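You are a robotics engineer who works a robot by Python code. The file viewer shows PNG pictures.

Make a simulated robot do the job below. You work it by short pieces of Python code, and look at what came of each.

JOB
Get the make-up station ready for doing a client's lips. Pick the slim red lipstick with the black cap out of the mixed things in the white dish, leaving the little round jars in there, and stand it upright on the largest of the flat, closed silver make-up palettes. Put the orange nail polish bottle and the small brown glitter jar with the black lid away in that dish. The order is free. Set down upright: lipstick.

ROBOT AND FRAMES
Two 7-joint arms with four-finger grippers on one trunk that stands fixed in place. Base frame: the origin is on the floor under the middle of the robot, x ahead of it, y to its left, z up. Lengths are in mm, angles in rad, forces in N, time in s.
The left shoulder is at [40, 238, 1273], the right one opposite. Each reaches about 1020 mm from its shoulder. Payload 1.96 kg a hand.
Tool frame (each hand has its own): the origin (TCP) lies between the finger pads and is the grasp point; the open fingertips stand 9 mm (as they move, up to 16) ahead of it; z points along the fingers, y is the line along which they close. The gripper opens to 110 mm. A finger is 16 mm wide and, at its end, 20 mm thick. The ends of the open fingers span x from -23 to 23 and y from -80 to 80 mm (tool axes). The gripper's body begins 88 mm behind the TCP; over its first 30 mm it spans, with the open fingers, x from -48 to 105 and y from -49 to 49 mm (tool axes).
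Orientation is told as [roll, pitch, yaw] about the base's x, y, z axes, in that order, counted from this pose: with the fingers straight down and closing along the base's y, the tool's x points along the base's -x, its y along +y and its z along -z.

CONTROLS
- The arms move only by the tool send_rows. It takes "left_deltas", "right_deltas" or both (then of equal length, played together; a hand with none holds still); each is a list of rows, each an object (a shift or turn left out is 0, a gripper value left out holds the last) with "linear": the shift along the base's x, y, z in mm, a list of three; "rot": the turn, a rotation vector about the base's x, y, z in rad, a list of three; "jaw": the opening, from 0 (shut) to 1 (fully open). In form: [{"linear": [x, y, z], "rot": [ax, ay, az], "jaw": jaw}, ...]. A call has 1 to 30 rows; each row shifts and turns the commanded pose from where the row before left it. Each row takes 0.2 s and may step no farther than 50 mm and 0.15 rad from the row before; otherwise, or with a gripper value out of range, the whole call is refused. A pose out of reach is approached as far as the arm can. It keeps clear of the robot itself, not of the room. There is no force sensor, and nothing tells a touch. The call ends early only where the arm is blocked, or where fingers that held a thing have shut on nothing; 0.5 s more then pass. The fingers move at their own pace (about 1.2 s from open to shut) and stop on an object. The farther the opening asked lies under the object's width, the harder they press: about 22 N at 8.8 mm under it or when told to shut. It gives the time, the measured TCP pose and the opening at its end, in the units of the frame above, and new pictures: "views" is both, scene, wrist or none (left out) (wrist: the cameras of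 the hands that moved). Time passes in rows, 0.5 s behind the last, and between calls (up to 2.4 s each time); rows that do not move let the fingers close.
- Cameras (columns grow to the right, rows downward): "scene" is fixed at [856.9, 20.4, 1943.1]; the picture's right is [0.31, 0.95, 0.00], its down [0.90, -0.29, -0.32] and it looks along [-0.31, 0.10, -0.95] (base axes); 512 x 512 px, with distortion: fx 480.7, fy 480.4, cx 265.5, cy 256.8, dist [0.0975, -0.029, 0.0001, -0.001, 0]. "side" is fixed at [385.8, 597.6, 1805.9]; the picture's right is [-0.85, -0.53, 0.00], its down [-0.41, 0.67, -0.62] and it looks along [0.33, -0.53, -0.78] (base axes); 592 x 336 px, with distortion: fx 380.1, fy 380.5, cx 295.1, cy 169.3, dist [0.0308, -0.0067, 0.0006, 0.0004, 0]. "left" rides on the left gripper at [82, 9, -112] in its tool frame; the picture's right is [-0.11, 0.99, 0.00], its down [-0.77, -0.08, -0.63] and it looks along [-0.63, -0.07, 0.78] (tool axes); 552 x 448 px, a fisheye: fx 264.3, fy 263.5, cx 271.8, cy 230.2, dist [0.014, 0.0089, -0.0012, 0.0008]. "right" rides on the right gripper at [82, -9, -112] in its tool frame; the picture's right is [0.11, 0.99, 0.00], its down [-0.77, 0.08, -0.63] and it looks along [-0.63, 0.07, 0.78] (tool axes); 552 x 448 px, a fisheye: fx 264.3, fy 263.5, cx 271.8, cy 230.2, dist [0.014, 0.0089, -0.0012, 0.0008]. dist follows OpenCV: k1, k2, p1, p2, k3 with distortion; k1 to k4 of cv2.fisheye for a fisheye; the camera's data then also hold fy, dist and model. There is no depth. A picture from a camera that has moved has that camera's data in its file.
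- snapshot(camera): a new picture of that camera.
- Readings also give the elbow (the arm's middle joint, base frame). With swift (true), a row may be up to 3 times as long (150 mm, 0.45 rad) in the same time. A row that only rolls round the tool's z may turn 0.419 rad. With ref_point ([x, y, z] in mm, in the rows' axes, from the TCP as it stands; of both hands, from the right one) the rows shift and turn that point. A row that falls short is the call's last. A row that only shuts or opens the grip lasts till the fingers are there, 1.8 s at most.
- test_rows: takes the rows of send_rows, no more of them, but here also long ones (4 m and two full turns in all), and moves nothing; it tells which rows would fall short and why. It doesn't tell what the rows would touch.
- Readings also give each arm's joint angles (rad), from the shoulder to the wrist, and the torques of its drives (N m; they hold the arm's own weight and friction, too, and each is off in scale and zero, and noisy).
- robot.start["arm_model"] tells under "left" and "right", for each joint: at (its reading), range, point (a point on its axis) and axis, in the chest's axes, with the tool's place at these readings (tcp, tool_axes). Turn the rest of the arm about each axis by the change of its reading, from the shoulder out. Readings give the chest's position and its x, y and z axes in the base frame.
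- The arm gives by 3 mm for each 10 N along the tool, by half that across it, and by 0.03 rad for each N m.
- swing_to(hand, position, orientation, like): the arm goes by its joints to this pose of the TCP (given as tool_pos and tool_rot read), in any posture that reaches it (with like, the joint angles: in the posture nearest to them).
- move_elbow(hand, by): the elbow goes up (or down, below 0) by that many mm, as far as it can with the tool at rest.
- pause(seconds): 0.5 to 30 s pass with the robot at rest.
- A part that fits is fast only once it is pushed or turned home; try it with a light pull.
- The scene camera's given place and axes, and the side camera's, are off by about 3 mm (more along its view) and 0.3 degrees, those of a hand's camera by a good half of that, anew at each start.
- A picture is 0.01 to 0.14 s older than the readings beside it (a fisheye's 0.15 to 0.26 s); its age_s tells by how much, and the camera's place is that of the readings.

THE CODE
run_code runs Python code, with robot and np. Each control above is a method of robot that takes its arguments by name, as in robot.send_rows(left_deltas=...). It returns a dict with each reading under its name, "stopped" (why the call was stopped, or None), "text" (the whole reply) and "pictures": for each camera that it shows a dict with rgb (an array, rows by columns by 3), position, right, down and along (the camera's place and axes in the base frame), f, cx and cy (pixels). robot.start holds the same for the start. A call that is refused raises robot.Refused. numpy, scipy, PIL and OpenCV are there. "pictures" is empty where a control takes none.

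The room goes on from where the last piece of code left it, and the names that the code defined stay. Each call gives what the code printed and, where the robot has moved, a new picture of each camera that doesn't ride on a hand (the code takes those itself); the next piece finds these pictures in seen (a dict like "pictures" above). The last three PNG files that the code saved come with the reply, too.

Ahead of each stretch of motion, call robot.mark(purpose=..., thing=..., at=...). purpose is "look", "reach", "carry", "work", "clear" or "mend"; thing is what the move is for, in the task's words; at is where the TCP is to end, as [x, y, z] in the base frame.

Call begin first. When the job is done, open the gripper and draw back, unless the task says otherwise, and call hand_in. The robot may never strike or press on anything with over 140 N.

Request:
begin()

```text
The code runs in /workdir/runs/start0.
clock: 0.0
left_tool_pos: [312.5, 188.1, 1297.5]
left_tool_rot: [0.003, -0.001, 0.195]
left_grip_width: 109.8
left_joint angles: [1.854, 0.689, -0.986, 2.351, -1.794, 2.459, -2.04]
left_joint torques: [23.55, -1.81, 6.48, -8.76, -0.07, -0.03, -0.15]
left_elbow: [380.2, 501.6, 1389.4]
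right_tool_pos: [351.4, -101.4, 1301.3]
right_tool_rot: [0.002, -0.001, 0.196]
right_grip_width: 110.1
right_joint angles: [1.955, 0.511, -1.197, 2.199, -1.761, 2.246, -2.318]
right_joint torques: [22.73, -1.3, 11.2, -5.88, -0.03, 0.13, 0.07]
right_elbow: [406.1, -430.5, 1432.2]
chest position: [-0.5, 0.3, 1273.4]
chest axes: [[1.0, 0.0, 0.0], [0.0, 1.0, 0.0], [0.0, 0.0, 1.0]]
at 0 s; pictures: scene, side
```

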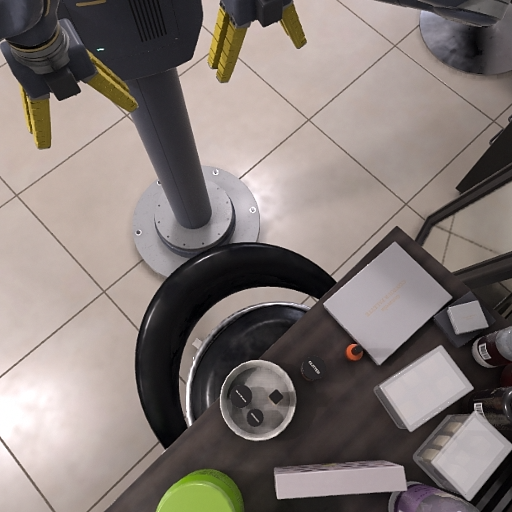

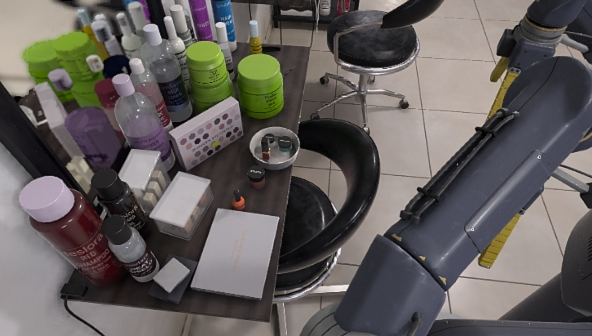

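```python
import cv2
from PIL import Image
print(robot.start.keys())
print(robot.start['text'])
print(robot.start['arm_model'])
P=robot.start['pictures']
for k,v in P.items():
    print(k,{a:b for a,b in v.items() if a!='rgb'})
def crop(p,box,s,name):
    im=Image.fromarray(p['rgb']).crop(box)
    im=im.resize((im.width*s,im.height*s),Image.BICUBIC); im.save(name)
crop(P['scene'],(200,220,512,512),4,'a.png')
crop(P['side'],(130,90,330,320),5,'b.png')
```

```text
dict_keys(['stopped', 'text', 'clock', 'left_tool_pos', 'left_tool_rot', 'left_grip_width', 'left_joint angles', 'left_joint torques', 'left_elbow', 'right_tool_pos', 'right_tool_rot', 'right_grip_width', 'right_joint angles', 'right_joint torques', 'right_elbow', 'chest position', 'chest axes', 'pictures', 'arm_model'])
clock: 0.0
left_tool_pos: [312.5, 188.1, 1297.5]
left_tool_rot: [0.003, -0.001, 0.195]
left_grip_width: 109.8
left_joint angles: [1.854, 0.689, -0.986, 2.351, -1.794, 2.459, -2.04]
left_joint torques: [23.55, -1.81, 6.48, -8.76, -0.07, -0.03, -0.15]
left_elbow: [380.2, 501.6, 1389.4]
right_tool_pos: [351.4, -101.4, 1301.3]
right_tool_rot: [0.002, -0.001, 0.196]
right_grip_width: 110.1
right_joint angles: [1.955, 0.511, -1.197, 2.199, -1.761, 2.246, -2.318]
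right_joint torques: [22.73, -1.3, 11.2, -5.88, -0.03, 0.13, 0.07]
right_elbow: [406.1, -430.5, 1432.2]
chest position: [-0.5, 0.3, 1273.4]
chest axes: [[1.0, 0.0, 0.0], [0.0, 1.0, 0.0], [0.0, 0.0, 1.0]]
{'left': {'at': [1.85284, 0.68958, -0.98576, 2.35148, -1.79402, 2.45917, -2.04099], 'range': [[-1.15192, 2.96706], [-0.40143, 2.56563], [-2.56563, 2.56563], [0.03491, 2.51327], [-2.86234, 2.86234], [-2.86234, 2.86234], [-3.00197, 3.00197]], 'point': [[40.0, 161.1, 0.0], [40.0, 238.3, 0.0], [138.4, 322.8, 28.5], [379.7, 498.6, 117.5], [375.8, 399.1, 174.6], [313.0, 187.8, 251.8], [313.1, 187.9, 196.8]], 'axis': [[0.0, -1.0, 0.0], [-0.2783, 0.0, 0.9605], [-0.741, -0.6363, -0.2147], [0.5696, -0.4261, -0.7029], [0.2688, 0.9047, -0.3306], [0.6812, 0.5337, 0.5012], [-0.0007, -0.0011, 1.0]], 'slides': [False, False, False, False, False, False, False], 'tcp': [313.2, 188.1, 24.0], 'tool_axes': [[-0.9811, -0.1934, -0.0009], [-0.1934, 0.9811, 0.0009], [0.0007, 0.0011, -1.0]]}, 'right': {'at': [1.95477, 0.51173, -1.19799, 2.19842, -1.76174, 2.24694, -2.31867], 'range': [[-1.15192, 2.96706], [-0.40143, 2.56563], [-2.56563, 2.56563], [0.03491, 2.51327], [-2.86234, 2.86234], [-2.86234, 2.86234], [-3.00197, 3.00197]], 'point': [[40.0, -161.1, 0.0], [40.0, -238.3, 0.0], [147.3, -303.3, 43.4], [407.2, -428.1, 161.3], [407.8, -321.6, 204.1], [351.0, -100.9, 255.5], [351.0, -100.9, 200.5]], 'axis': [[0.0, -1.0, 0.0], [0.3745, 0.0, -0.9272], [0.8085, -0.4896, 0.3266], [-0.5141, -0.3175, 0.7968], [-0.2429, 0.9448, 0.2198], [-0.7363, 0.4563, -0.4996], [-0.0003, 0.0007, -1.0]], 'slides': [False, False, False, False, False, False, False], 'tcp': [350.9, -100.8, 27.6], 'tool_axes': [[-0.9814, -0.1921, 0.0002], [-0.1921, 0.9814, 0.0007], [-0.0003, 0.0007, -1.0]]}}
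scene {'position': array([ 856.9,   20.4, 1943.1]), 'right': array([0.3104, 0.9506, 0.    ]), 'down': array([ 0.8996, -0.2937, -0.3232]), 'along': array([-0.3072,  0.1003, -0.9463]), 'f': 480.7, 'cx': 265.5, 'cy': 256.8, 'fy': 480.4, 'dist': array([ 0.0975, -0.029 ,  0.0001, -0.001 ,  0.    ]), 'model': 'radial', 'age_s': 0.099}
right {'position': array([ 272.6, -125.7, 1413.7]), 'right': array([-2.966e-01,  9.550e-01, -2.000e-04]), 'down': array([0.7421, 0.2306, 0.6294]), 'along': array([ 0.6011,  0.1865, -0.7771]), 'f': 264.3, 'cx': 271.8, 'cy': 230.2, 'fy': 263.5, 'dist': array([ 0.014 ,  0.0089, -0.0012,  0.0008]), 'model': 'fisheye', 'age_s': 0.235}
left {'position': array([ 230.3,  180.5, 1409.8]), 'right': array([-8.740e-02,  9.961e-01, -3.000e-04]), 'down': array([0.7731, 0.068 , 0.6305]), 'along': array([ 0.6282,  0.0548, -0.7761]), 'f': 264.3, 'cx': 271.8, 'cy': 230.2, 'fy': 263.5, 'dist': array([ 0.014 ,  0.0089, -0.0012,  0.0008]), 'model': 'fisheye', 'age_s': 0.206}
side {'position': array([ 385.8,  597.6, 1805.9]), 'right': array([-0.8489, -0.5285,  0.    ]), 'down': array([-0.4146,  0.666 , -0.6201]), 'along': array([ 0.3278, -0.5265, -0.7845]), 'f': 380.1, 'cx': 295.1, 'cy': 169.3, 'fy': 380.5, 'dist': array([ 0.0308, -0.0067,  0.0006,  0.0004,  0.    ]), 'model': 'radial', 'age_s': 0.084}
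at 0 s; pictures: a.png, b.png
```

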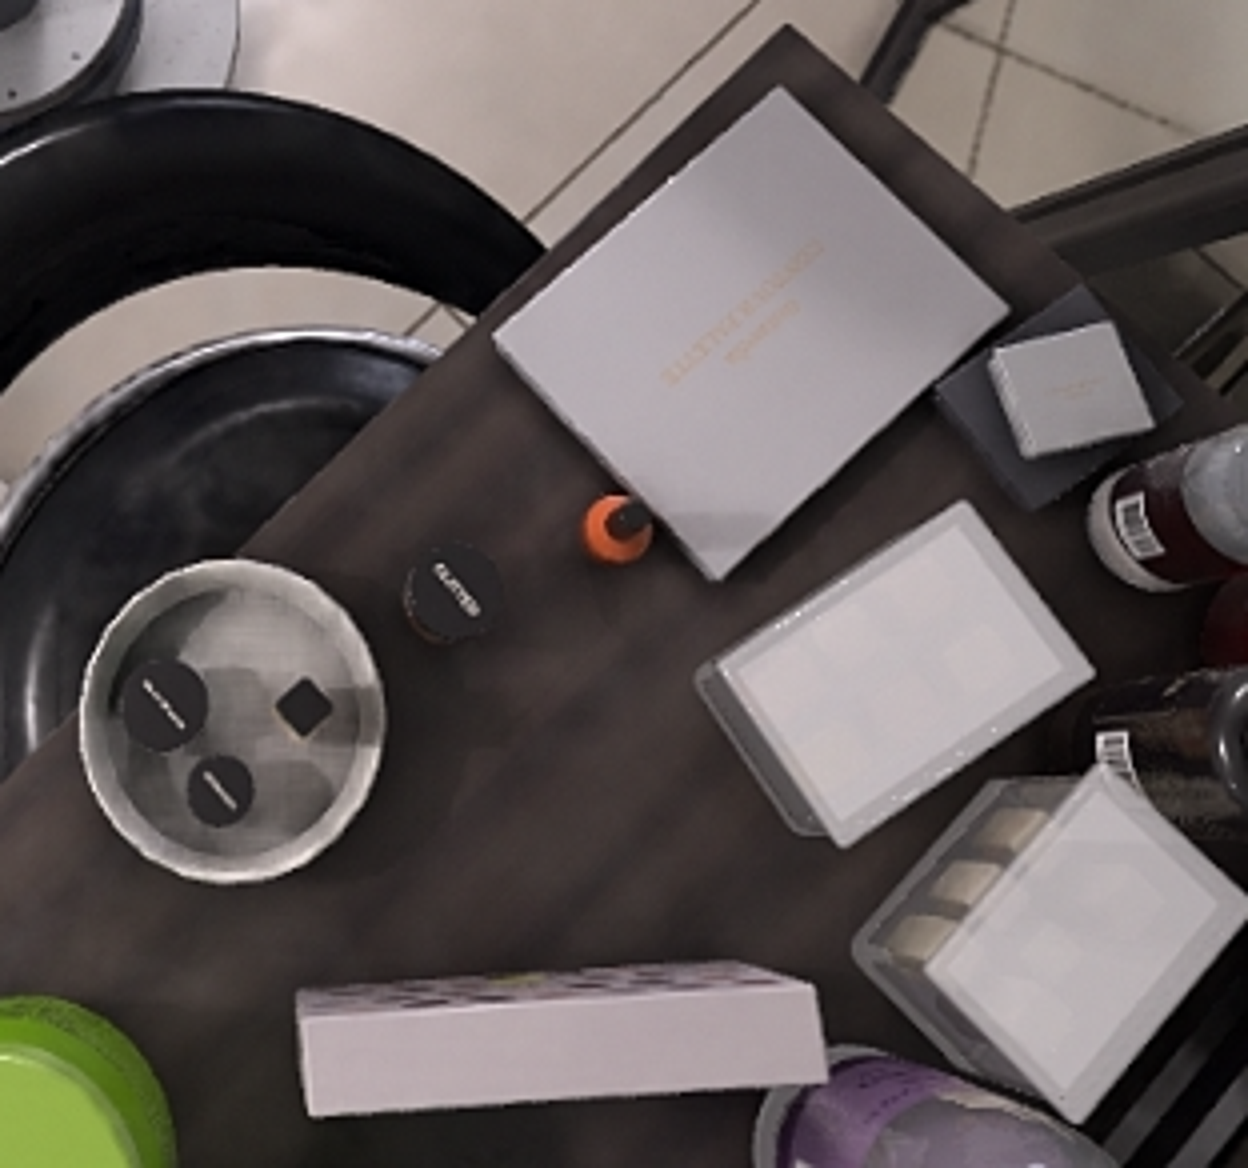

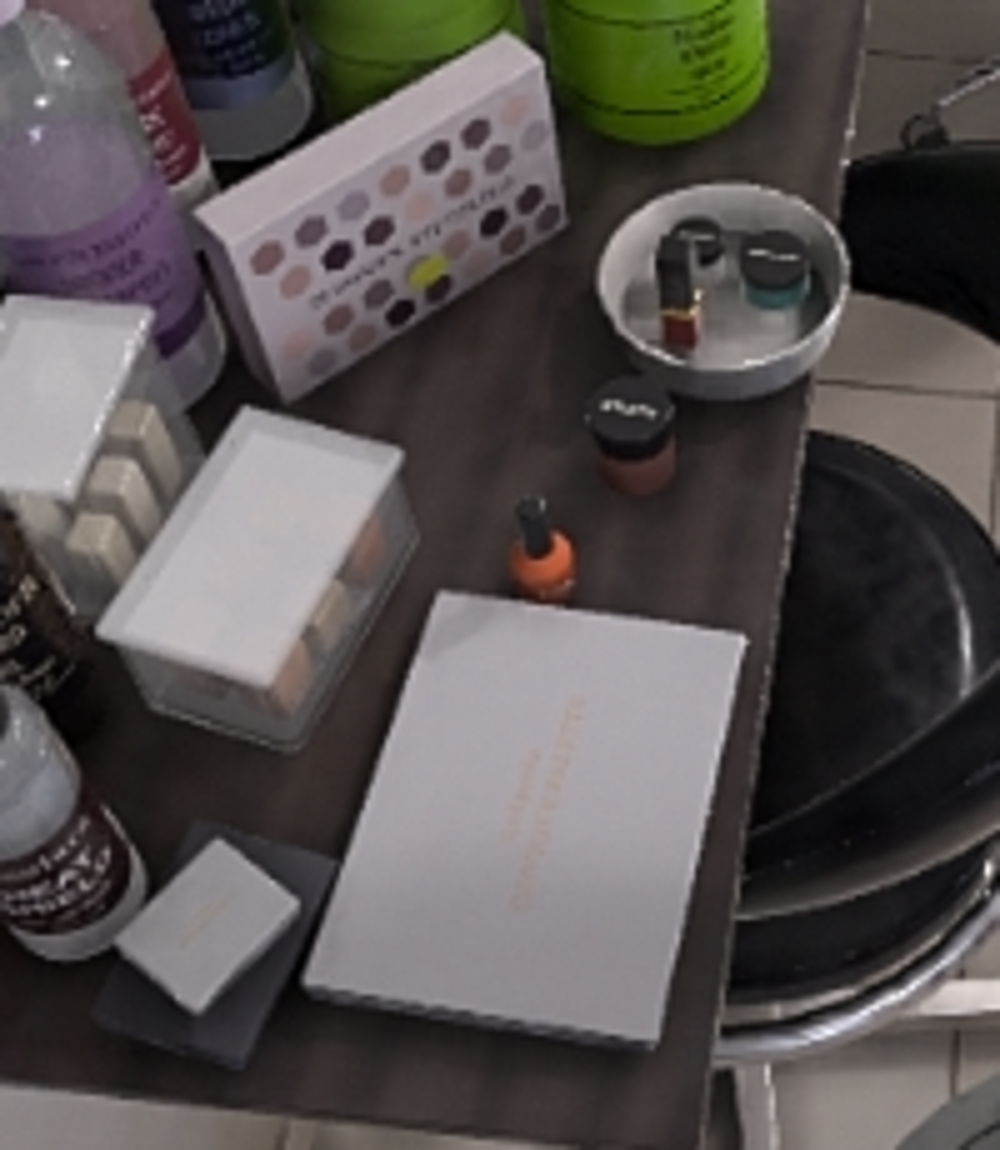

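```python
def Kof(p): return np.array([[p['f'],0,p['cx']],[0,p['fy'],p['cy']],[0,0,1.]])
def Rof(p): return np.array([p['right'],p['down'],p['along']],float)
def ray(p,u,v):
    pt=np.array([[[u,v]]],float)
    if p['model']=='fisheye': n=cv2.fisheye.undistortPoints(pt,Kof(p),np.array(p['dist'],float))[0,0]
    else: n=cv2.undistortPoints(pt,Kof(p),np.array(p['dist'],float))[0,0]
    d=Rof(p).T@np.array([n[0],n[1],1]); return np.array(p['position'],float),d/np.linalg.norm(d)
def proj(p,X):
    X=np.atleast_2d(np.array(X,float)); c=(X-p['position'])@Rof(p).T
    if p['model']=='fisheye': uv=cv2.fisheye.projectPoints(c[None],np.zeros(3),np.zeros(3),Kof(p),np.array(p['dist'],float))[0]
    else: uv=cv2.projectPoints(c,np.zeros(3),np.zeros(3),Kof(p),np.array(p['dist'],float))[0]
    return uv.reshape(-1,2)
def tri(*rs):
    A=np.zeros((3,3));b=np.zeros(3)
    for o,d in rs:
        M=np.eye(3)-np.outer(d,d);A+=M;b+=M@o
    X=np.linalg.solve(A,b)
    return X.round(1),[round(float(np.linalg.norm(np.cross(X-o,d))),1) for o,d in rs]
def onz(r,z):
    o,d=r; return (o+d*(z-o[2])/d[2]).round(1)
sa=lambda x,y: ray(P['scene'],200+(x+.5)/4-.5,220+(y+.5)/4-.5)
sb=lambda x,y: ray(P['side'],130+(x+.5)/5-.5,90+(y+.5)/5-.5)
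for n,a,b in [('pal1',(494,335),(746,636)),('pal2',(718,578),(440,592)),('pal3',(1009,308),(304,984)),('pal4',(780,87),(658,1040)),
 ('polishtop',(633,517),(531,505)),('jartop',(457,589),(630,408)),('liptop',(304,705),(675,245)),('jarA',(165,705),(775,254)),('jarB',(220,791),(697,234)),('dish',(233,720),(723,277)),('tablecorner',(788,23),(703,1160)),
 ('boxtopL',(300,1018),(541,60)),('boxtopR',(812,982),(223,243)),('acr',(963,499),(97,633)),('acr2',(843,846),(245,407))]:
    print(n,tri(sa(*a),sb(*b)))
Image.fromarray(np.hstack([P['left']['rgb'],P['right']['rgb']])).resize((2208,896),Image.BICUBIC).save('a.png')
crop(P['scene'],(210,335,380,450),8,'b.png')
crop(P['side'],(220,120,310,220),12,'c.png')
```

```text
pal1 (array([679.7, 200.9, 994.2]), [0.6, 0.6])
pal2 (array([824.3, 261.1, 994.8]), [0.5, 0.5])
pal3 (array([745.6, 449.4, 996.1]), [0.7, 0.7])
pal4 (array([601. , 388.5, 995.7]), [0.3, 0.3])
polishtop (array([ 789.3,  221.2, 1048.7]), [0.5, 0.5])
jartop (array([ 793.5,  135.8, 1029.6]), [0.4, 0.4])
liptop (array([ 821.3,   51.2, 1060.2]), [0.5, 0.5])
jarA (array([ 798.7,   -8.7, 1010.8]), [0.3, 0.3])
jarB (array([ 842.4,    4.6, 1014.8]), [0.1, 0.1])
dish (array([ 815. ,   19.4, 1008.4]), [0.1, 0.1])
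tablecorner (array([561.9, 414.9, 974.4]), [0.3, 0.3])
boxtopL (array([ 933.1,   11.6, 1107.7]), [1.0, 1.0])
boxtopR (array([ 981.2,  206.3, 1111.9]), [1.2, 1.2])
acr (array([ 850.9,  375.6, 1099.1]), [35.3, 35.3])
acr2 (array([ 944.7,  252.2, 1054.6]), [0.1, 0.1])
at 0 s; pictures: b.png, c.png
```

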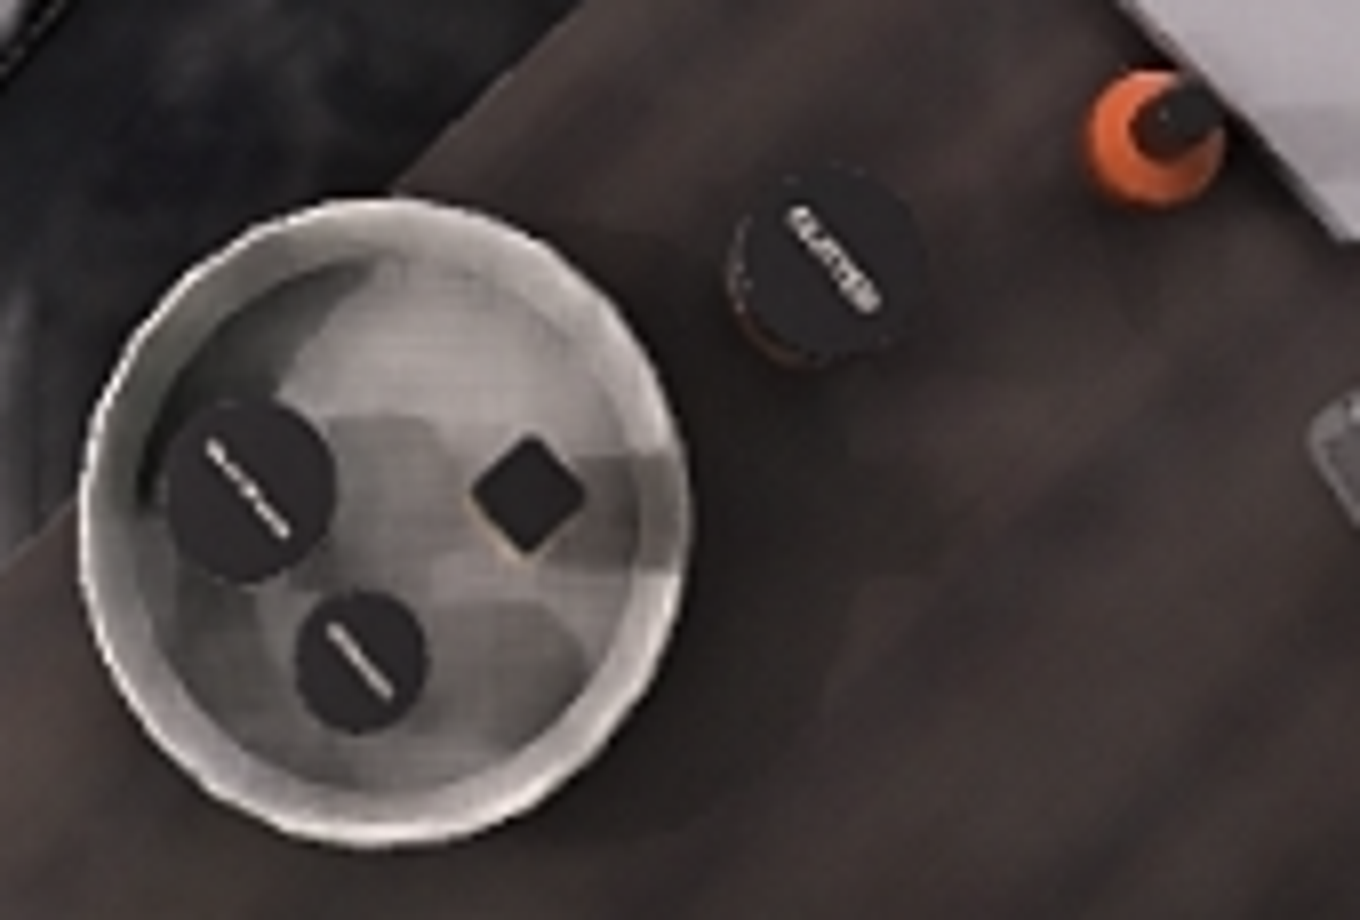

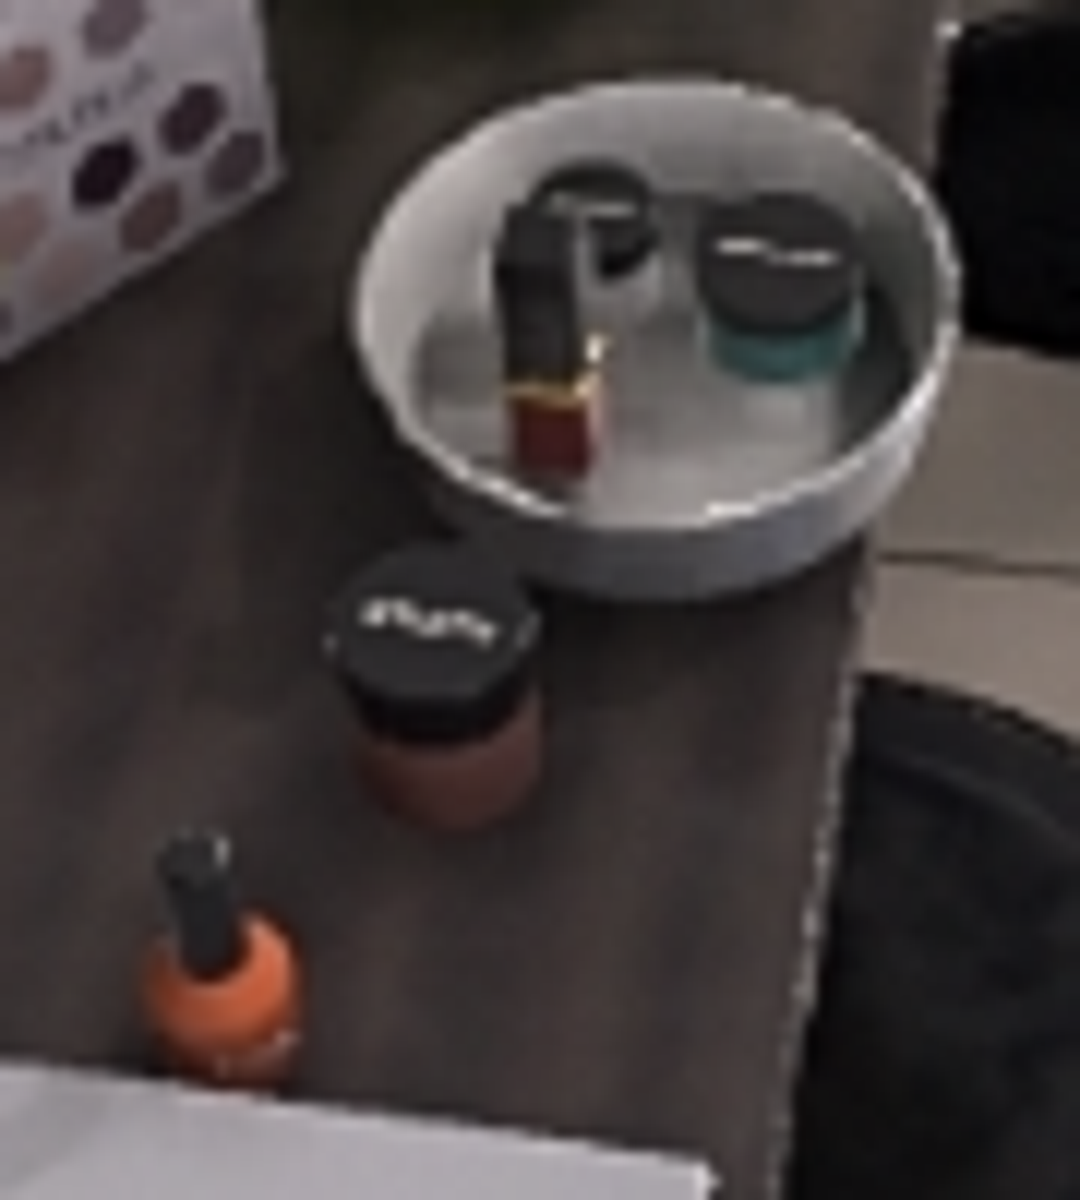

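View /workdir/runs/start0/a.png

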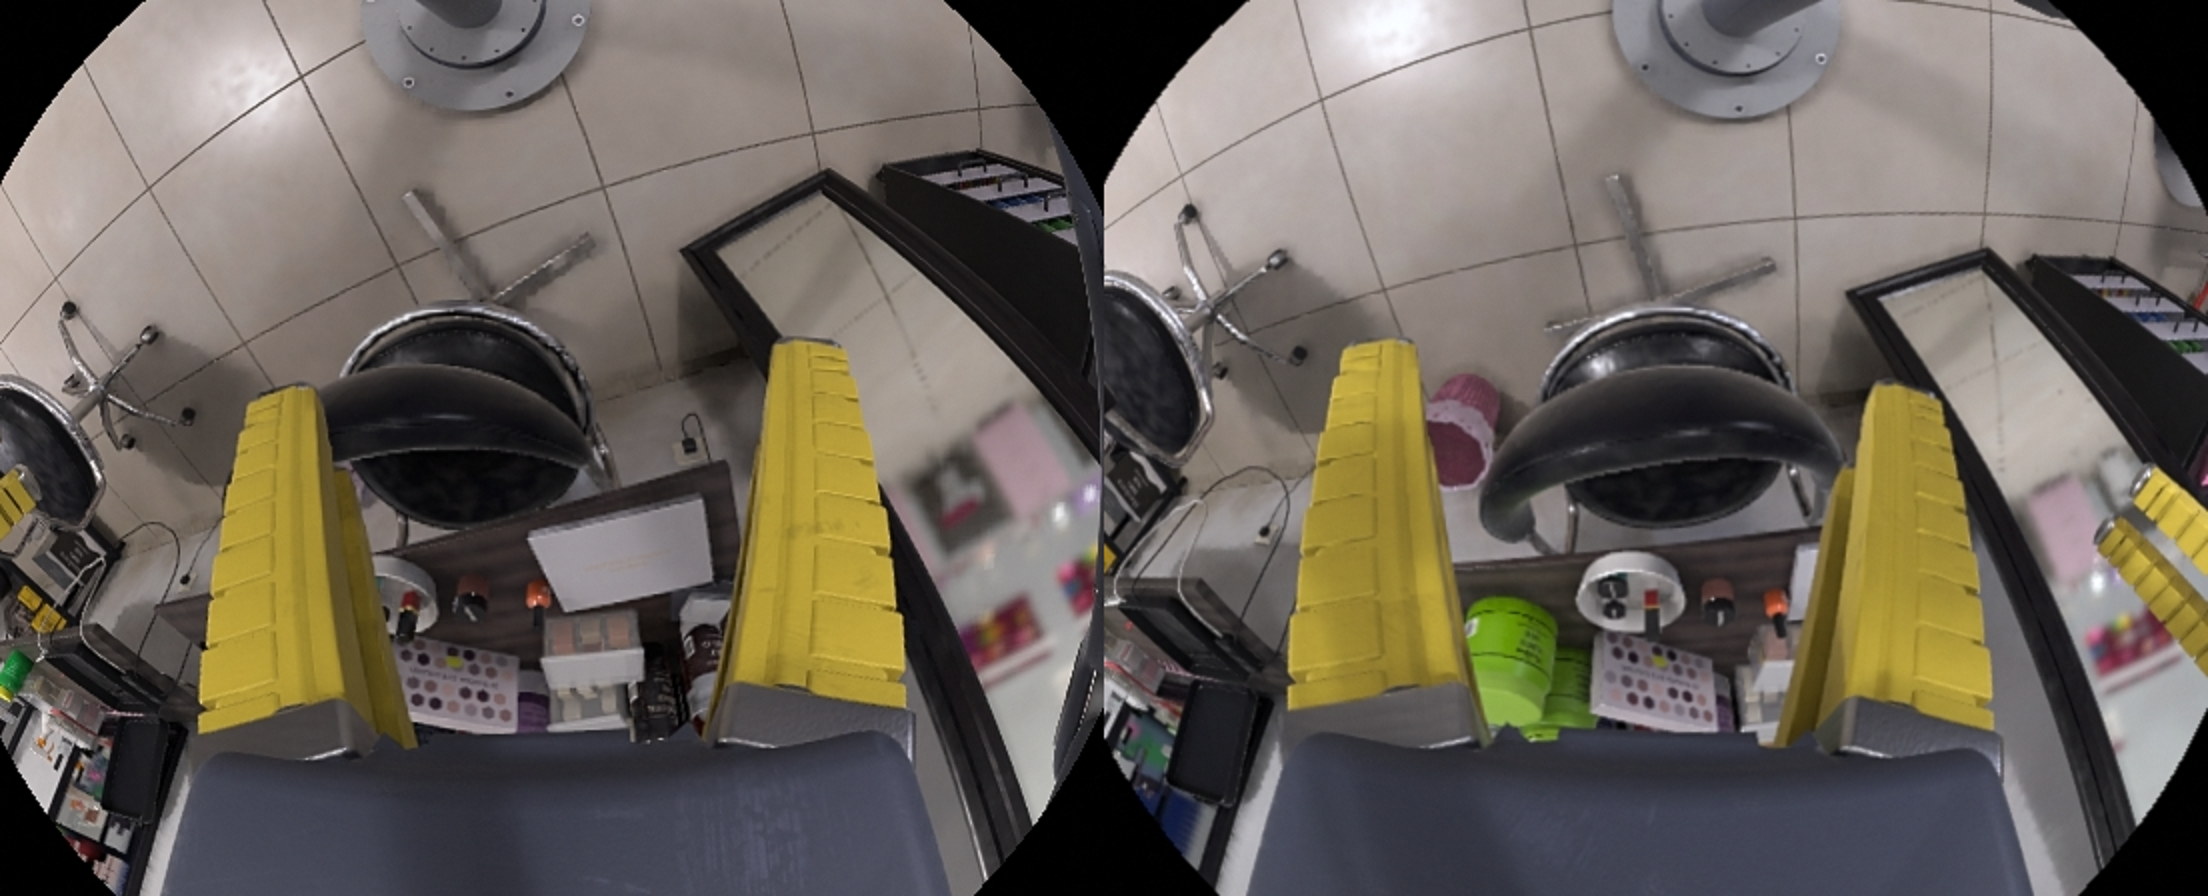

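```python
s8=lambda x,y: ray(P['scene'],210+(x+.5)/8-.5,335+(y+.5)/8-.5)
s12=lambda x,y: ray(P['side'],220+(x+.5)/12-.5,120+(y+.5)/12-.5)
def circ(pts):
    pts=np.array(pts)[:,:2];A=np.c_[2*pts,np.ones(len(pts))];s=np.linalg.lstsq(A,(pts**2).sum(1),rcond=None)[0]
    r=np.sqrt(s[2]+s[0]**2+s[1]**2);return s[:2].round(1),round(r,1),np.std(np.linalg.norm(pts-s[:2],axis=1)).round(2)
rimS=[(380,197),(560,255),(692,510),(610,740),(385,848),(160,735),(79,510),(170,295)]
rimD=[(670,77),(870,145),(962,290),(880,455),(640,530),(430,455),(353,310),(450,150)]
for z in [1000,1005,1010,1015,1020]:
    print(z,circ([onz(s8(*a),z) for a in rimS]),circ([onz(s12(*a),z) for a in rimD]))
print('floor',circ([onz(s8(*a),980) for a in [(380,255),(560,320),(642,520),(570,715),(385,790),(210,715),(135,500),(220,325)]]))
lip=[onz(s8(*a),1060) for a in [(533,428),(590,494),(527,558),(468,492)]];print(lip,np.mean(lip,0))
for i in range(4):
    d=lip[(i+1)%4]-lip[i];print(np.linalg.norm(d),np.arctan2(d[1],d[0]))
print('jarA',circ([onz(s8(*a),1011) for a in [(250,398),(336,490),(250,585),(165,495)]]))
print('jarB',circ([onz(s8(*a),1014) for a in [(360,590),(429,660),(360,736),(294,663)]]))
print('glit',circ([onz(s8(*a),1029) for a in [(835,163),(930,260),(838,358),(743,260)]]),circ([onz(s12(*a),1029) for a in [(430,538),(537,615),(435,703),(327,625)]]))
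print('pol',circ([onz(s8(*a),1005) for a in [(1155,69),(1224,140),(1155,210),(1086,140)]]),circ([onz(s12(*a),1005) for a in [(143,985),(303,975),(225,1045),(250,912)]]))
print('poltop',tri(s8(1194,114),s12(192,855)))
print('tableedge',[onz(s8(*a),975) for a in [(580,0),(395,190),(0,568)]],[onz(s12(*a),975) for a in [(945,30),(857,620),(778,1180)]])
for z in [975,980,985]:
    print(z,onz(s12(550,478),z),onz(s12(450,830),z),onz(s12(650,600),z))
```

```text
1000 (array([812.5,  20. ]), np.float64(71.4), np.float64(0.44)) (array([820.7,  10.5]), np.float64(71.7), np.float64(0.77))
1005 (array([812.8,  20. ]), np.float64(71.1), np.float64(0.43)) (array([818. ,  14.2]), np.float64(71.3), np.float64(0.75))
1010 (array([813.,  20.]), np.float64(70.7), np.float64(0.4)) (array([815.3,  17.8]), np.float64(70.8), np.float64(0.77))
1015 (array([813.3,  20. ]), np.float64(70.3), np.float64(0.42)) (array([812.6,  21.5]), np.float64(70.4), np.float64(0.77))
1020 (array([813.5,  20. ]), np.float64(69.9), np.float64(0.42)) (array([809.9,  25.1]), np.float64(69.9), np.float64(0.73))
floor (array([812.9,  20.4]), np.float64(60.6), np.float64(0.34))
[array([ 808.9,   56. , 1060. ]), array([ 825.8,   63.5, 1060. ]), array([ 834.1,   46.2, 1060. ]), array([ 817.1,   38.2, 1060. ])] [ 821.475   50.975 1060.   ]
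18.48945645496371 0.4176751808151008
19.188017094009506 -1.1234642862342705
18.788294228055936 -2.701750070774057
19.597959077414174 2.0024913441112253
jarA (array([798.9,  -8.5]), np.float64(20.1), np.float64(0.35))
jarB (array([842.4,   4.7]), np.float64(15.4), np.float64(0.08))
glit (array([793.5, 136. ]), np.float64(21.8), np.float64(0.17)) (array([794.3, 135.6]), np.float64(22.7), np.float64(0.02))
pol (array([788.7, 221.3]), np.float64(16.6), np.float64(0.13)) (array([788.6, 222. ]), np.float64(16.8), np.float64(0.14))
poltop (array([ 789.5,  222.5, 1049.3]), [0.1, 0.1])
tableedge [array([710.2, 103.4, 975. ]), array([740.3,  44.9, 975. ]), array([794.6, -71.4, 975. ])] [array([ 822.9, -123.1,  975. ]), array([739.2,  51.8, 975. ]), array([673.3, 187.1, 975. ])]
975 [823.8  54.1 975. ] [784.5 150.  975. ] [783.1  72.2 975. ]
980 [821.1  57.4 980. ] [782.1 152.7 980. ] [780.7  75.3 980. ]
985 [818.5  60.7 985. ] [779.7 155.4 985. ] [778.3  78.5 985. ]
at 0 s; pictures: none, as the robot has not moved
```

```python
crop(P['scene'],(0,0,330,170),6,'a.png')
crop(P['right'],(452,200,552,330),8,'b.png')
crop(P['side'],(440,0,592,300),5,'c.png')
```

```text
at 0 s; pictures: a.png, b.png, c.png
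```

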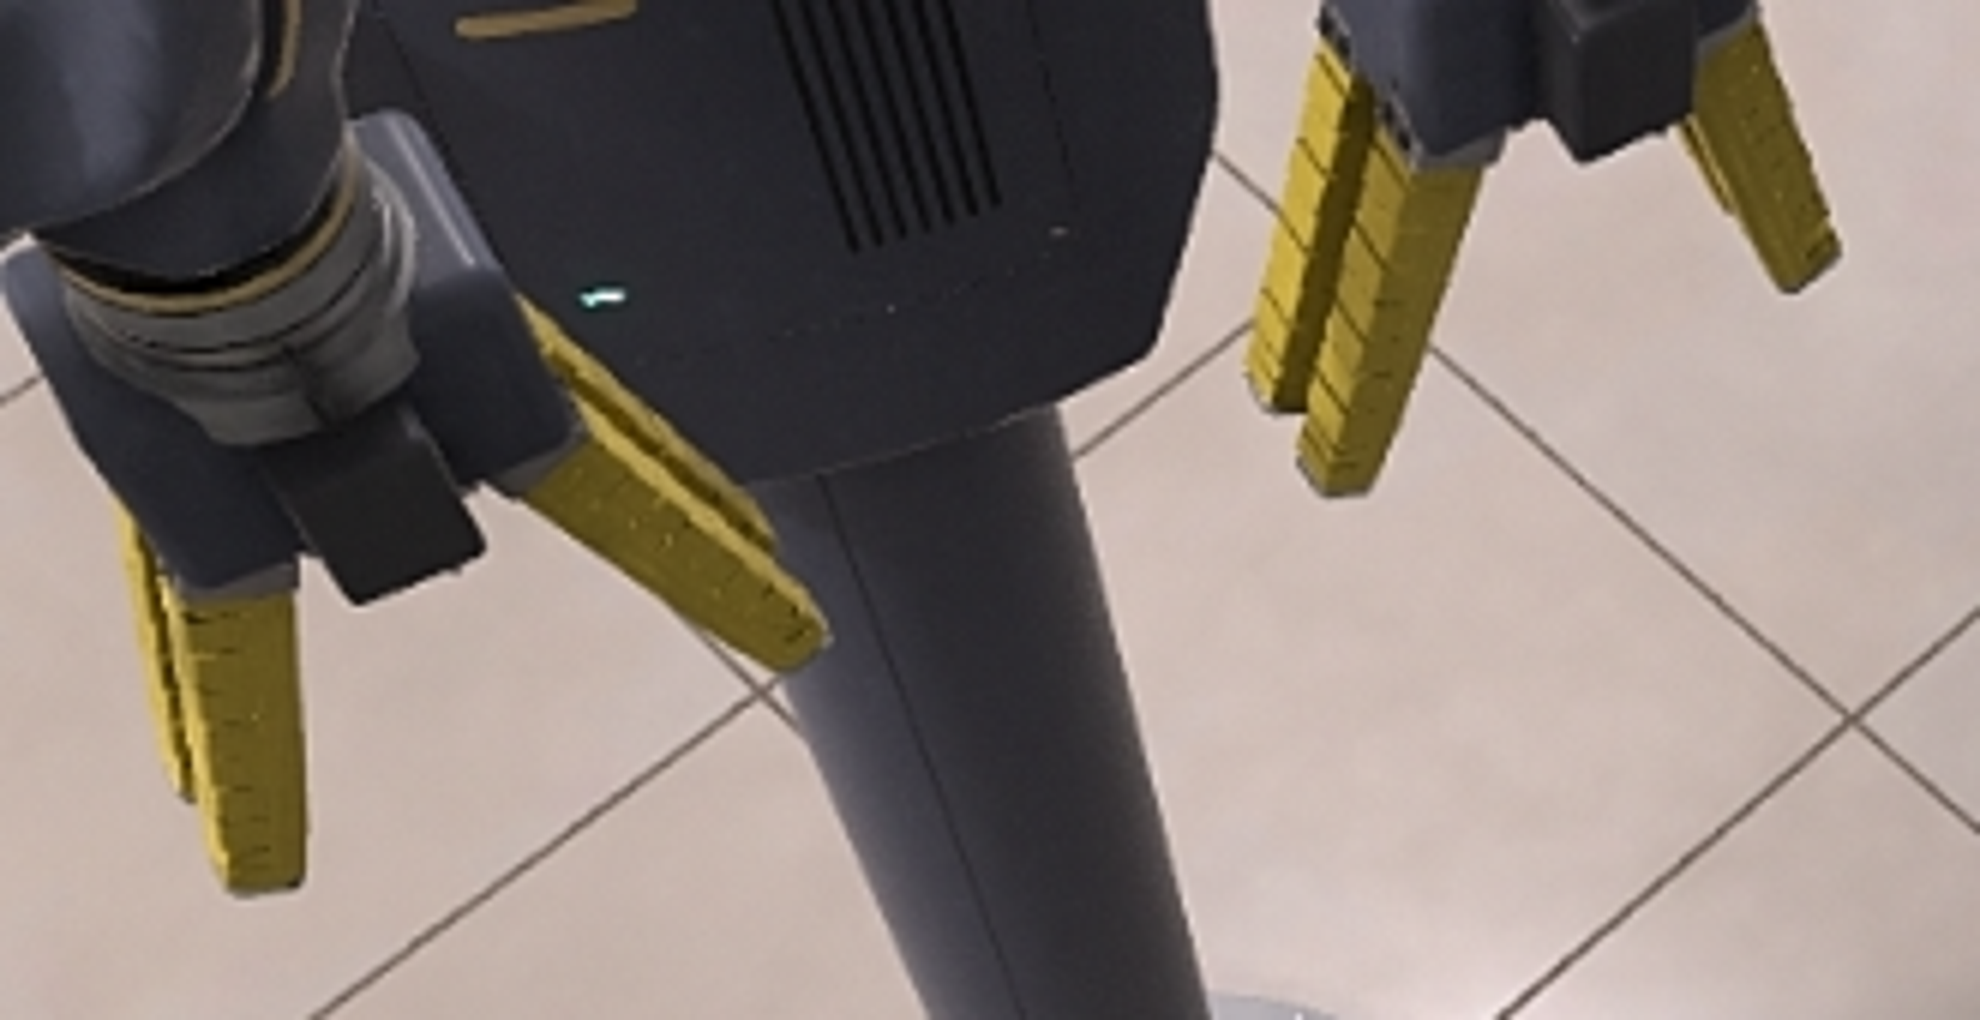

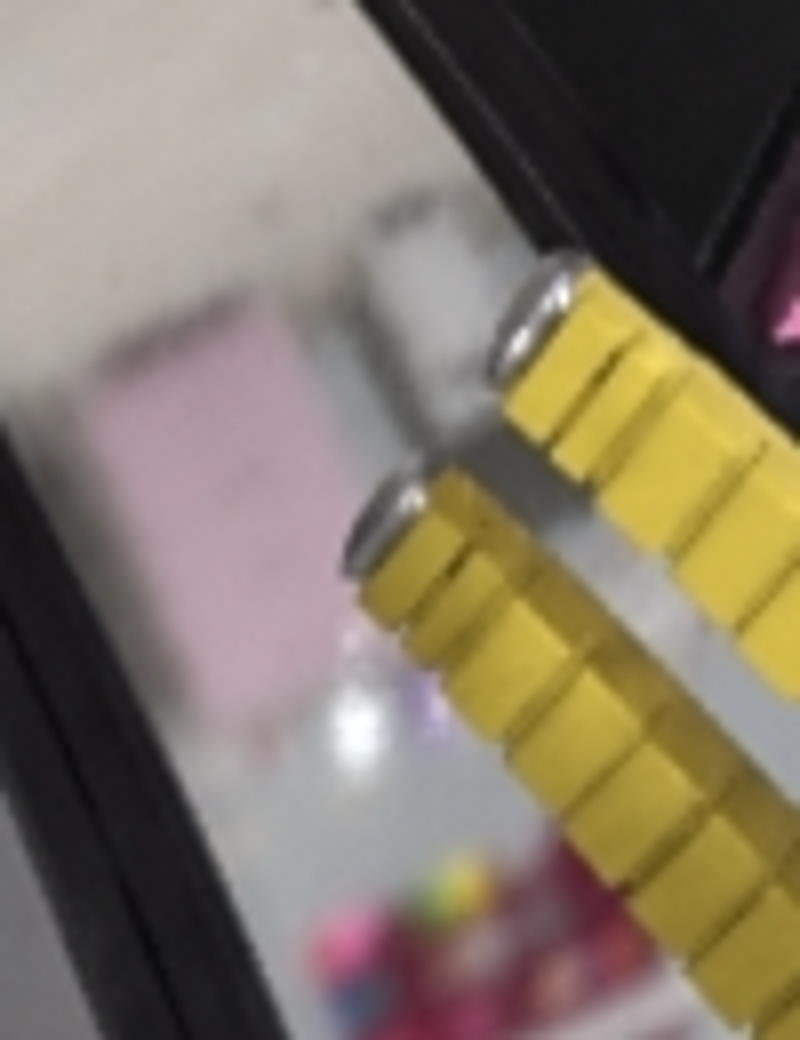

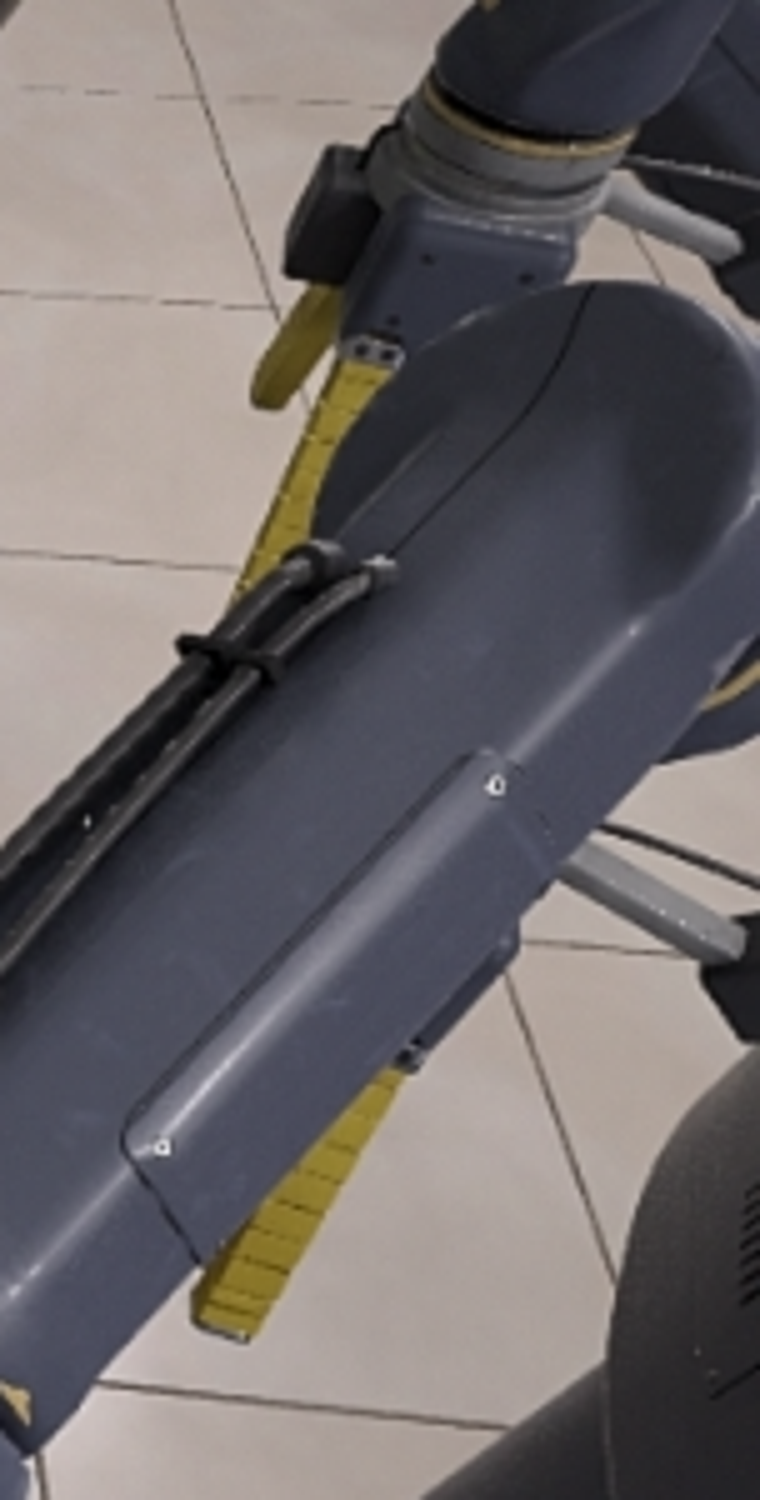

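```python
from scipy.spatial.transform import Rotation as Rot
R0=np.diag([-1.,1,-1])
def Rrpy(r): return Rot.from_euler('xyz',r).as_matrix()@R0
st=robot.start
pL=np.array(st['left_tool_pos']);RL=Rrpy(st['left_tool_rot'])
def toolray(p,u,v,pos,R):
    o,d=ray(p,u,v);return R.T@(o-pos),R.T@d
crop(P['left'],(80,150,480,400),4,'a.png')
for (u,v) in [(250,403),(318,388),(325,470),(335,600),(345,703),(200,735),(410,745),(775,342),(845,345),(765,480),(750,600),(728,685),(905,708),(707,735)]:
    o,d=toolray(P['left'],u/2-.25,v/2-.25,pL,RL)
    print((u,v),(o+d*(23-o[0])/d[0]).round(1),(o+d*(7-o[0])/d[0]).round(1))
# chair back
print('chair',tri(ray(P['scene'],205,275),ray(P['side'],362,180)))
def test(pos,rpy):
    rv=Rot.from_matrix(Rrpy(rpy)@RL.T).as_rotvec()
    r=robot.test_rows(left_deltas=[{'linear':list(np.array(pos)-pL),'rot':list(rv)}]);print(pos,rpy,r['text'])
for th in [0.1,0.2,0.35,0.5,0.78]:
    test([821,51,1043],[0,-th,0.43])
for th in [0.1,0.2,0.35]:
    test([847,51,1045],[0,-th,0.])
    test([786,42,1036],[0,-th,0.])
```

```text
(250, 403) [ 23.  -77.2  -4.3] [   7.  -100.5   25. ]
(318, 388) [ 23.  -56.6  -1.7] [  7.  -74.3  28.3]
(325, 470) [ 23.  -41.7 -36.4] [  7.  -55.4 -15.8]
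(335, 600) [ 23.  -29.3 -68.4] [  7.  -39.7 -56.5]
(345, 703) [ 23.  -23.4 -85.4] [  7.  -32.1 -78.1]
(200, 735) [ 23.  -44.9 -92.8] [  7.  -59.5 -87.4]
(410, 745) [ 23.  -13.6 -90.6] [  7.  -19.7 -84.8]
(775, 342) [23.  59.6  0.4] [ 7.  73.4 30.9]
(845, 345) [23.  78.5 -2.4] [ 7.  97.4 27.4]
(765, 480) [ 23.   39.6 -49.1] [  7.   47.9 -32. ]
(750, 600) [ 23.   30.2 -72.7] [  7.   36.1 -61.9]
(728, 685) [ 23.   24.5 -84.8] [  7.   28.8 -77.4]
(905, 708) [ 23.   46.3 -92.5] [  7.   56.5 -87.1]
(707, 735) [ 23.   20.9 -90.9] [  7.   24.2 -85.1]
chair (array([ 551.8,   -7.9, 1000.1]), [2.4, 2.4])
[821, 51, 1043] [0, -0.1, 0.43] every row is in reach
[821, 51, 1043] [0, -0.2, 0.43] every row is in reach
[821, 51, 1043] [0, -0.35, 0.43] every row is in reach
[821, 51, 1043] [0, -0.5, 0.43] every row is in reach
[821, 51, 1043] [0, -0.78, 0.43] every row is in reach
[847, 51, 1045] [0, -0.1, 0.0] left hand would fall short: row 1 (row 1: joint 7 at its end (1 is at the shoulder); short by 53.0 mm and 0.017 rad; no clear posture reaches the last pose from here; it does with the tool turned by [0.0, -0.524, 0.0] rad about the base axes)
[786, 42, 1036] [0, -0.1, 0.0] every row is in reach
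[847, 51, 1045] [0, -0.2, 0.0] left hand would fall short: row 1 (row 1: joint 7 at its end (1 is at the shoulder); short by 12.0 mm and 0.017 rad; another posture of the arm reaches the last pose)
[786, 42, 1036] [0, -0.2, 0.0] every row is in reach
[847, 51, 1045] [0, -0.35, 0.0] every row is in reach
[786, 42, 1036] [0, -0.35, 0.0] every row is in reach
at 0 s; pictures: scene, side, a.png
```

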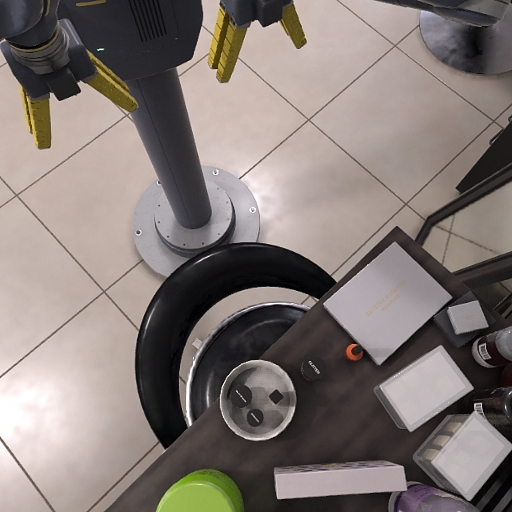

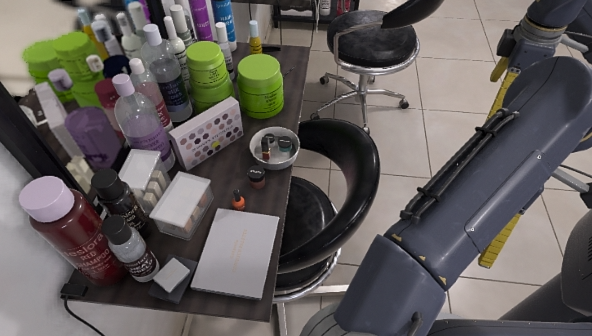

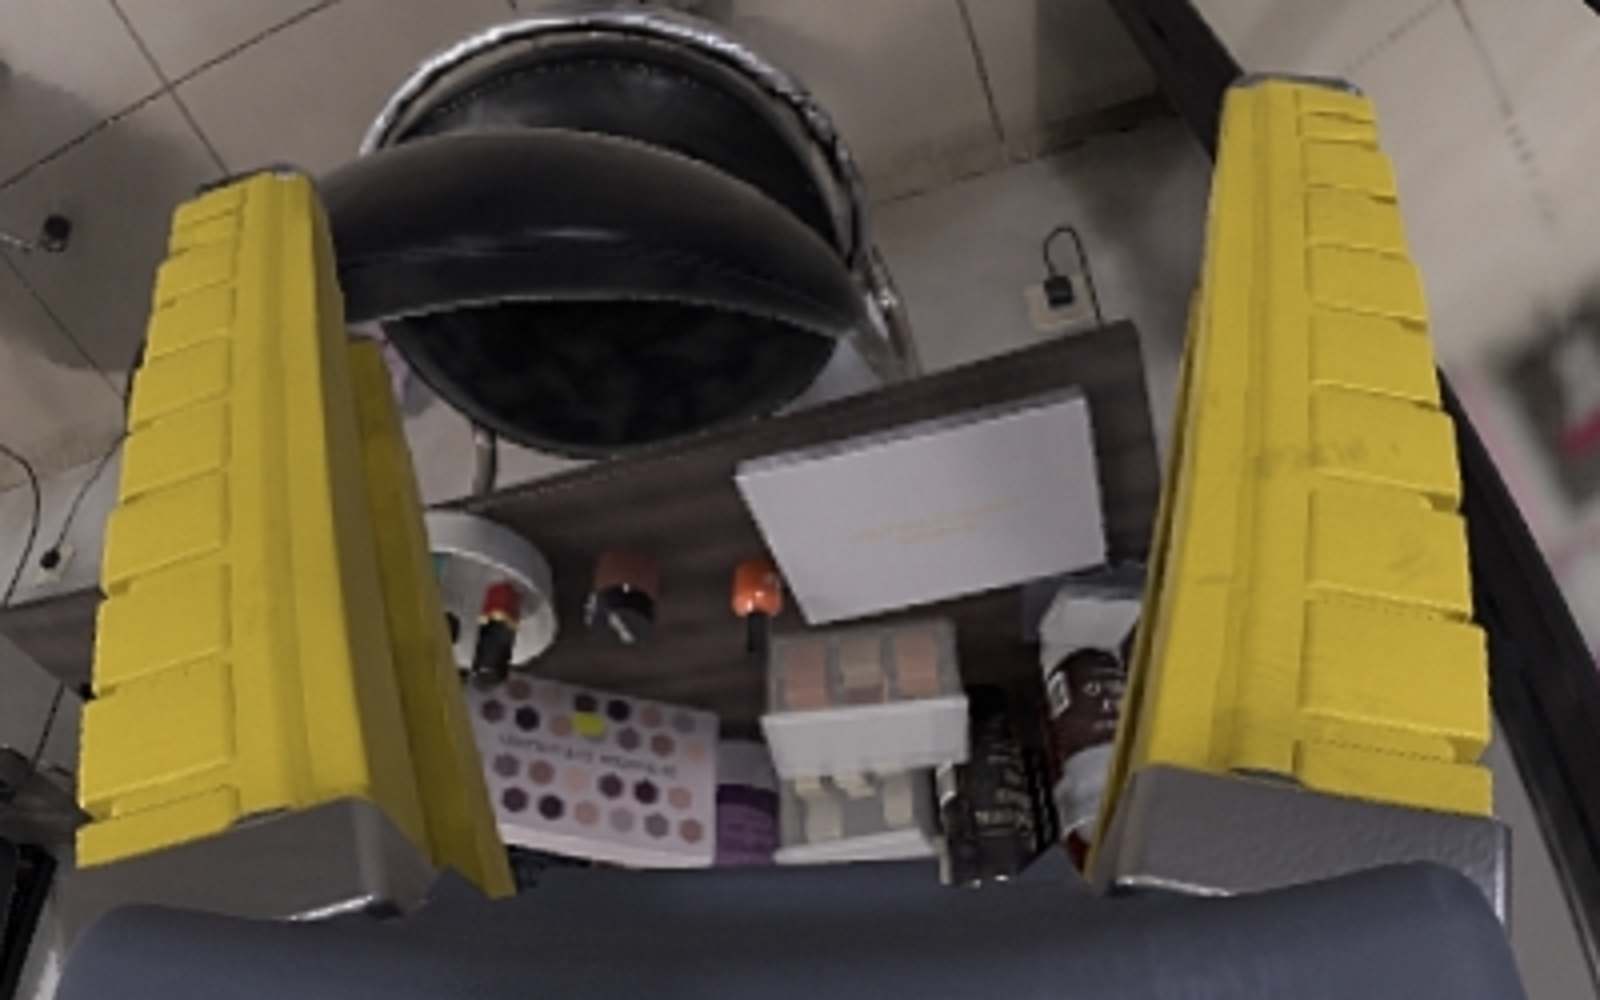

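```python
from scipy.spatial.transform import Slerp
from scipy.interpolate import BSpline
cur={'p':pL.copy(),'R':RL.copy(),'jaw':1.0}
def plan(ctrl,R1=None,jaw=None,vmax=42,rspan=(0,1),jspan=(0,1),nmin=3):
    # smooth B-spline from the current pose over the control points, eased at both ends
    pts=np.array([cur['p']]+[np.array(c,float) for c in ctrl]);k=min(2,len(pts)-1)
    kn=np.r_[[0]*k,np.linspace(0,1,len(pts)-k+1),[1]*k]
    c=BSpline(kn,pts,k)(np.linspace(0,1,600));s=np.r_[0,np.cumsum(np.linalg.norm(np.diff(c,axis=0),axis=1))]
    R1=cur['R'] if R1 is None else R1
    rv=Rot.from_matrix(R1@cur['R'].T).as_rotvec()
    n=nmin
    while True:
        t=(np.arange(n)+.5)/n;w=np.minimum(1,np.minimum(t/.25,(1-t)/.35));w=np.sin(w*np.pi/2)
        u=np.r_[0,np.cumsum(w)/w.sum()]
        a=np.clip((u-rspan[0])/(rspan[1]-rspan[0]),0,1)
        if np.diff(u).max()*s[-1]<=vmax and np.diff(a).max()*np.linalg.norm(rv)<=0.13:break
        n+=1
    X=np.c_[[np.interp(u*s[-1],s,c[:,i]) for i in range(3)]].T
    rows=[]
    for i in range(n):
        r={'linear':[float(v) for v in X[i+1]-X[i]],'rot':[float(v) for v in rv*(a[i+1]-a[i])]}
        if jaw is not None:
            b=np.clip((u[i+1]-jspan[0])/(jspan[1]-jspan[0]),0,1)
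            if b>0: r['jaw']=float(cur['jaw']+(jaw-cur['jaw'])*b)
        rows.append(r)
    return dict(rows=rows,X=X,R=R1,jaw=jaw)
def show(r):
    print(r['stopped'],r['clock'],r['left_tool_pos'],r['left_tool_rot'],r['left_grip_width'],'cmd',cur['p'].round(1),r['left_joint angles'],r['left_joint torques'],r['left_elbow'])
def go(pl,views='wrist'):
    t=robot.test_rows(left_deltas=pl['rows'])['text']
    assert 'every row is in reach' in t,t
    r=robot.send_rows(left_deltas=pl['rows'],views=views)
    cur['p']=pl['X'][-1].copy();cur['R']=pl['R']
    if pl['jaw'] is not None:cur['jaw']=pl['jaw']
    show(r);return r
Rl=Rrpy([0,-0.45,0.435])
gl=np.array([821.4,51,1036])-Rl@np.array([14,0,10.])
pre=gl-Rl[:,2]*55
print(gl,pre)
robot.mark(purpose='reach',thing='slim red lipstick with the black cap',at=[float(v) for v in gl])
r=go(plan([pre-Rl[:,2]*90,pre],Rl,jaw=0.42,vmax=46,rspan=(0,.85),jspan=(.1,.7)))
W1=robot.snapshot(camera='left')['pictures']['left'];r1=r
crop(W1,(0,0,552,448),3,'a.png')
```

```text
[ 828.8876669    54.47941884 1051.0939885 ] [ 807.19252022   44.39797383 1100.61857913]
None 3.6 [808.2, 43.5, 1100.2] [-0.003, -0.451, 0.434] 47.6 cmd [ 807.2   44.4 1100.6] [1.655, 0.112, -1.649, 1.028, -2.443, 1.754, -2.309] [41.39, 2.08, 8.49, -1.55, -0.53, -0.69, -0.09] [484.1, 252.4, 1308.7]
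at 4 s; pictures: scene, side, a.png
```

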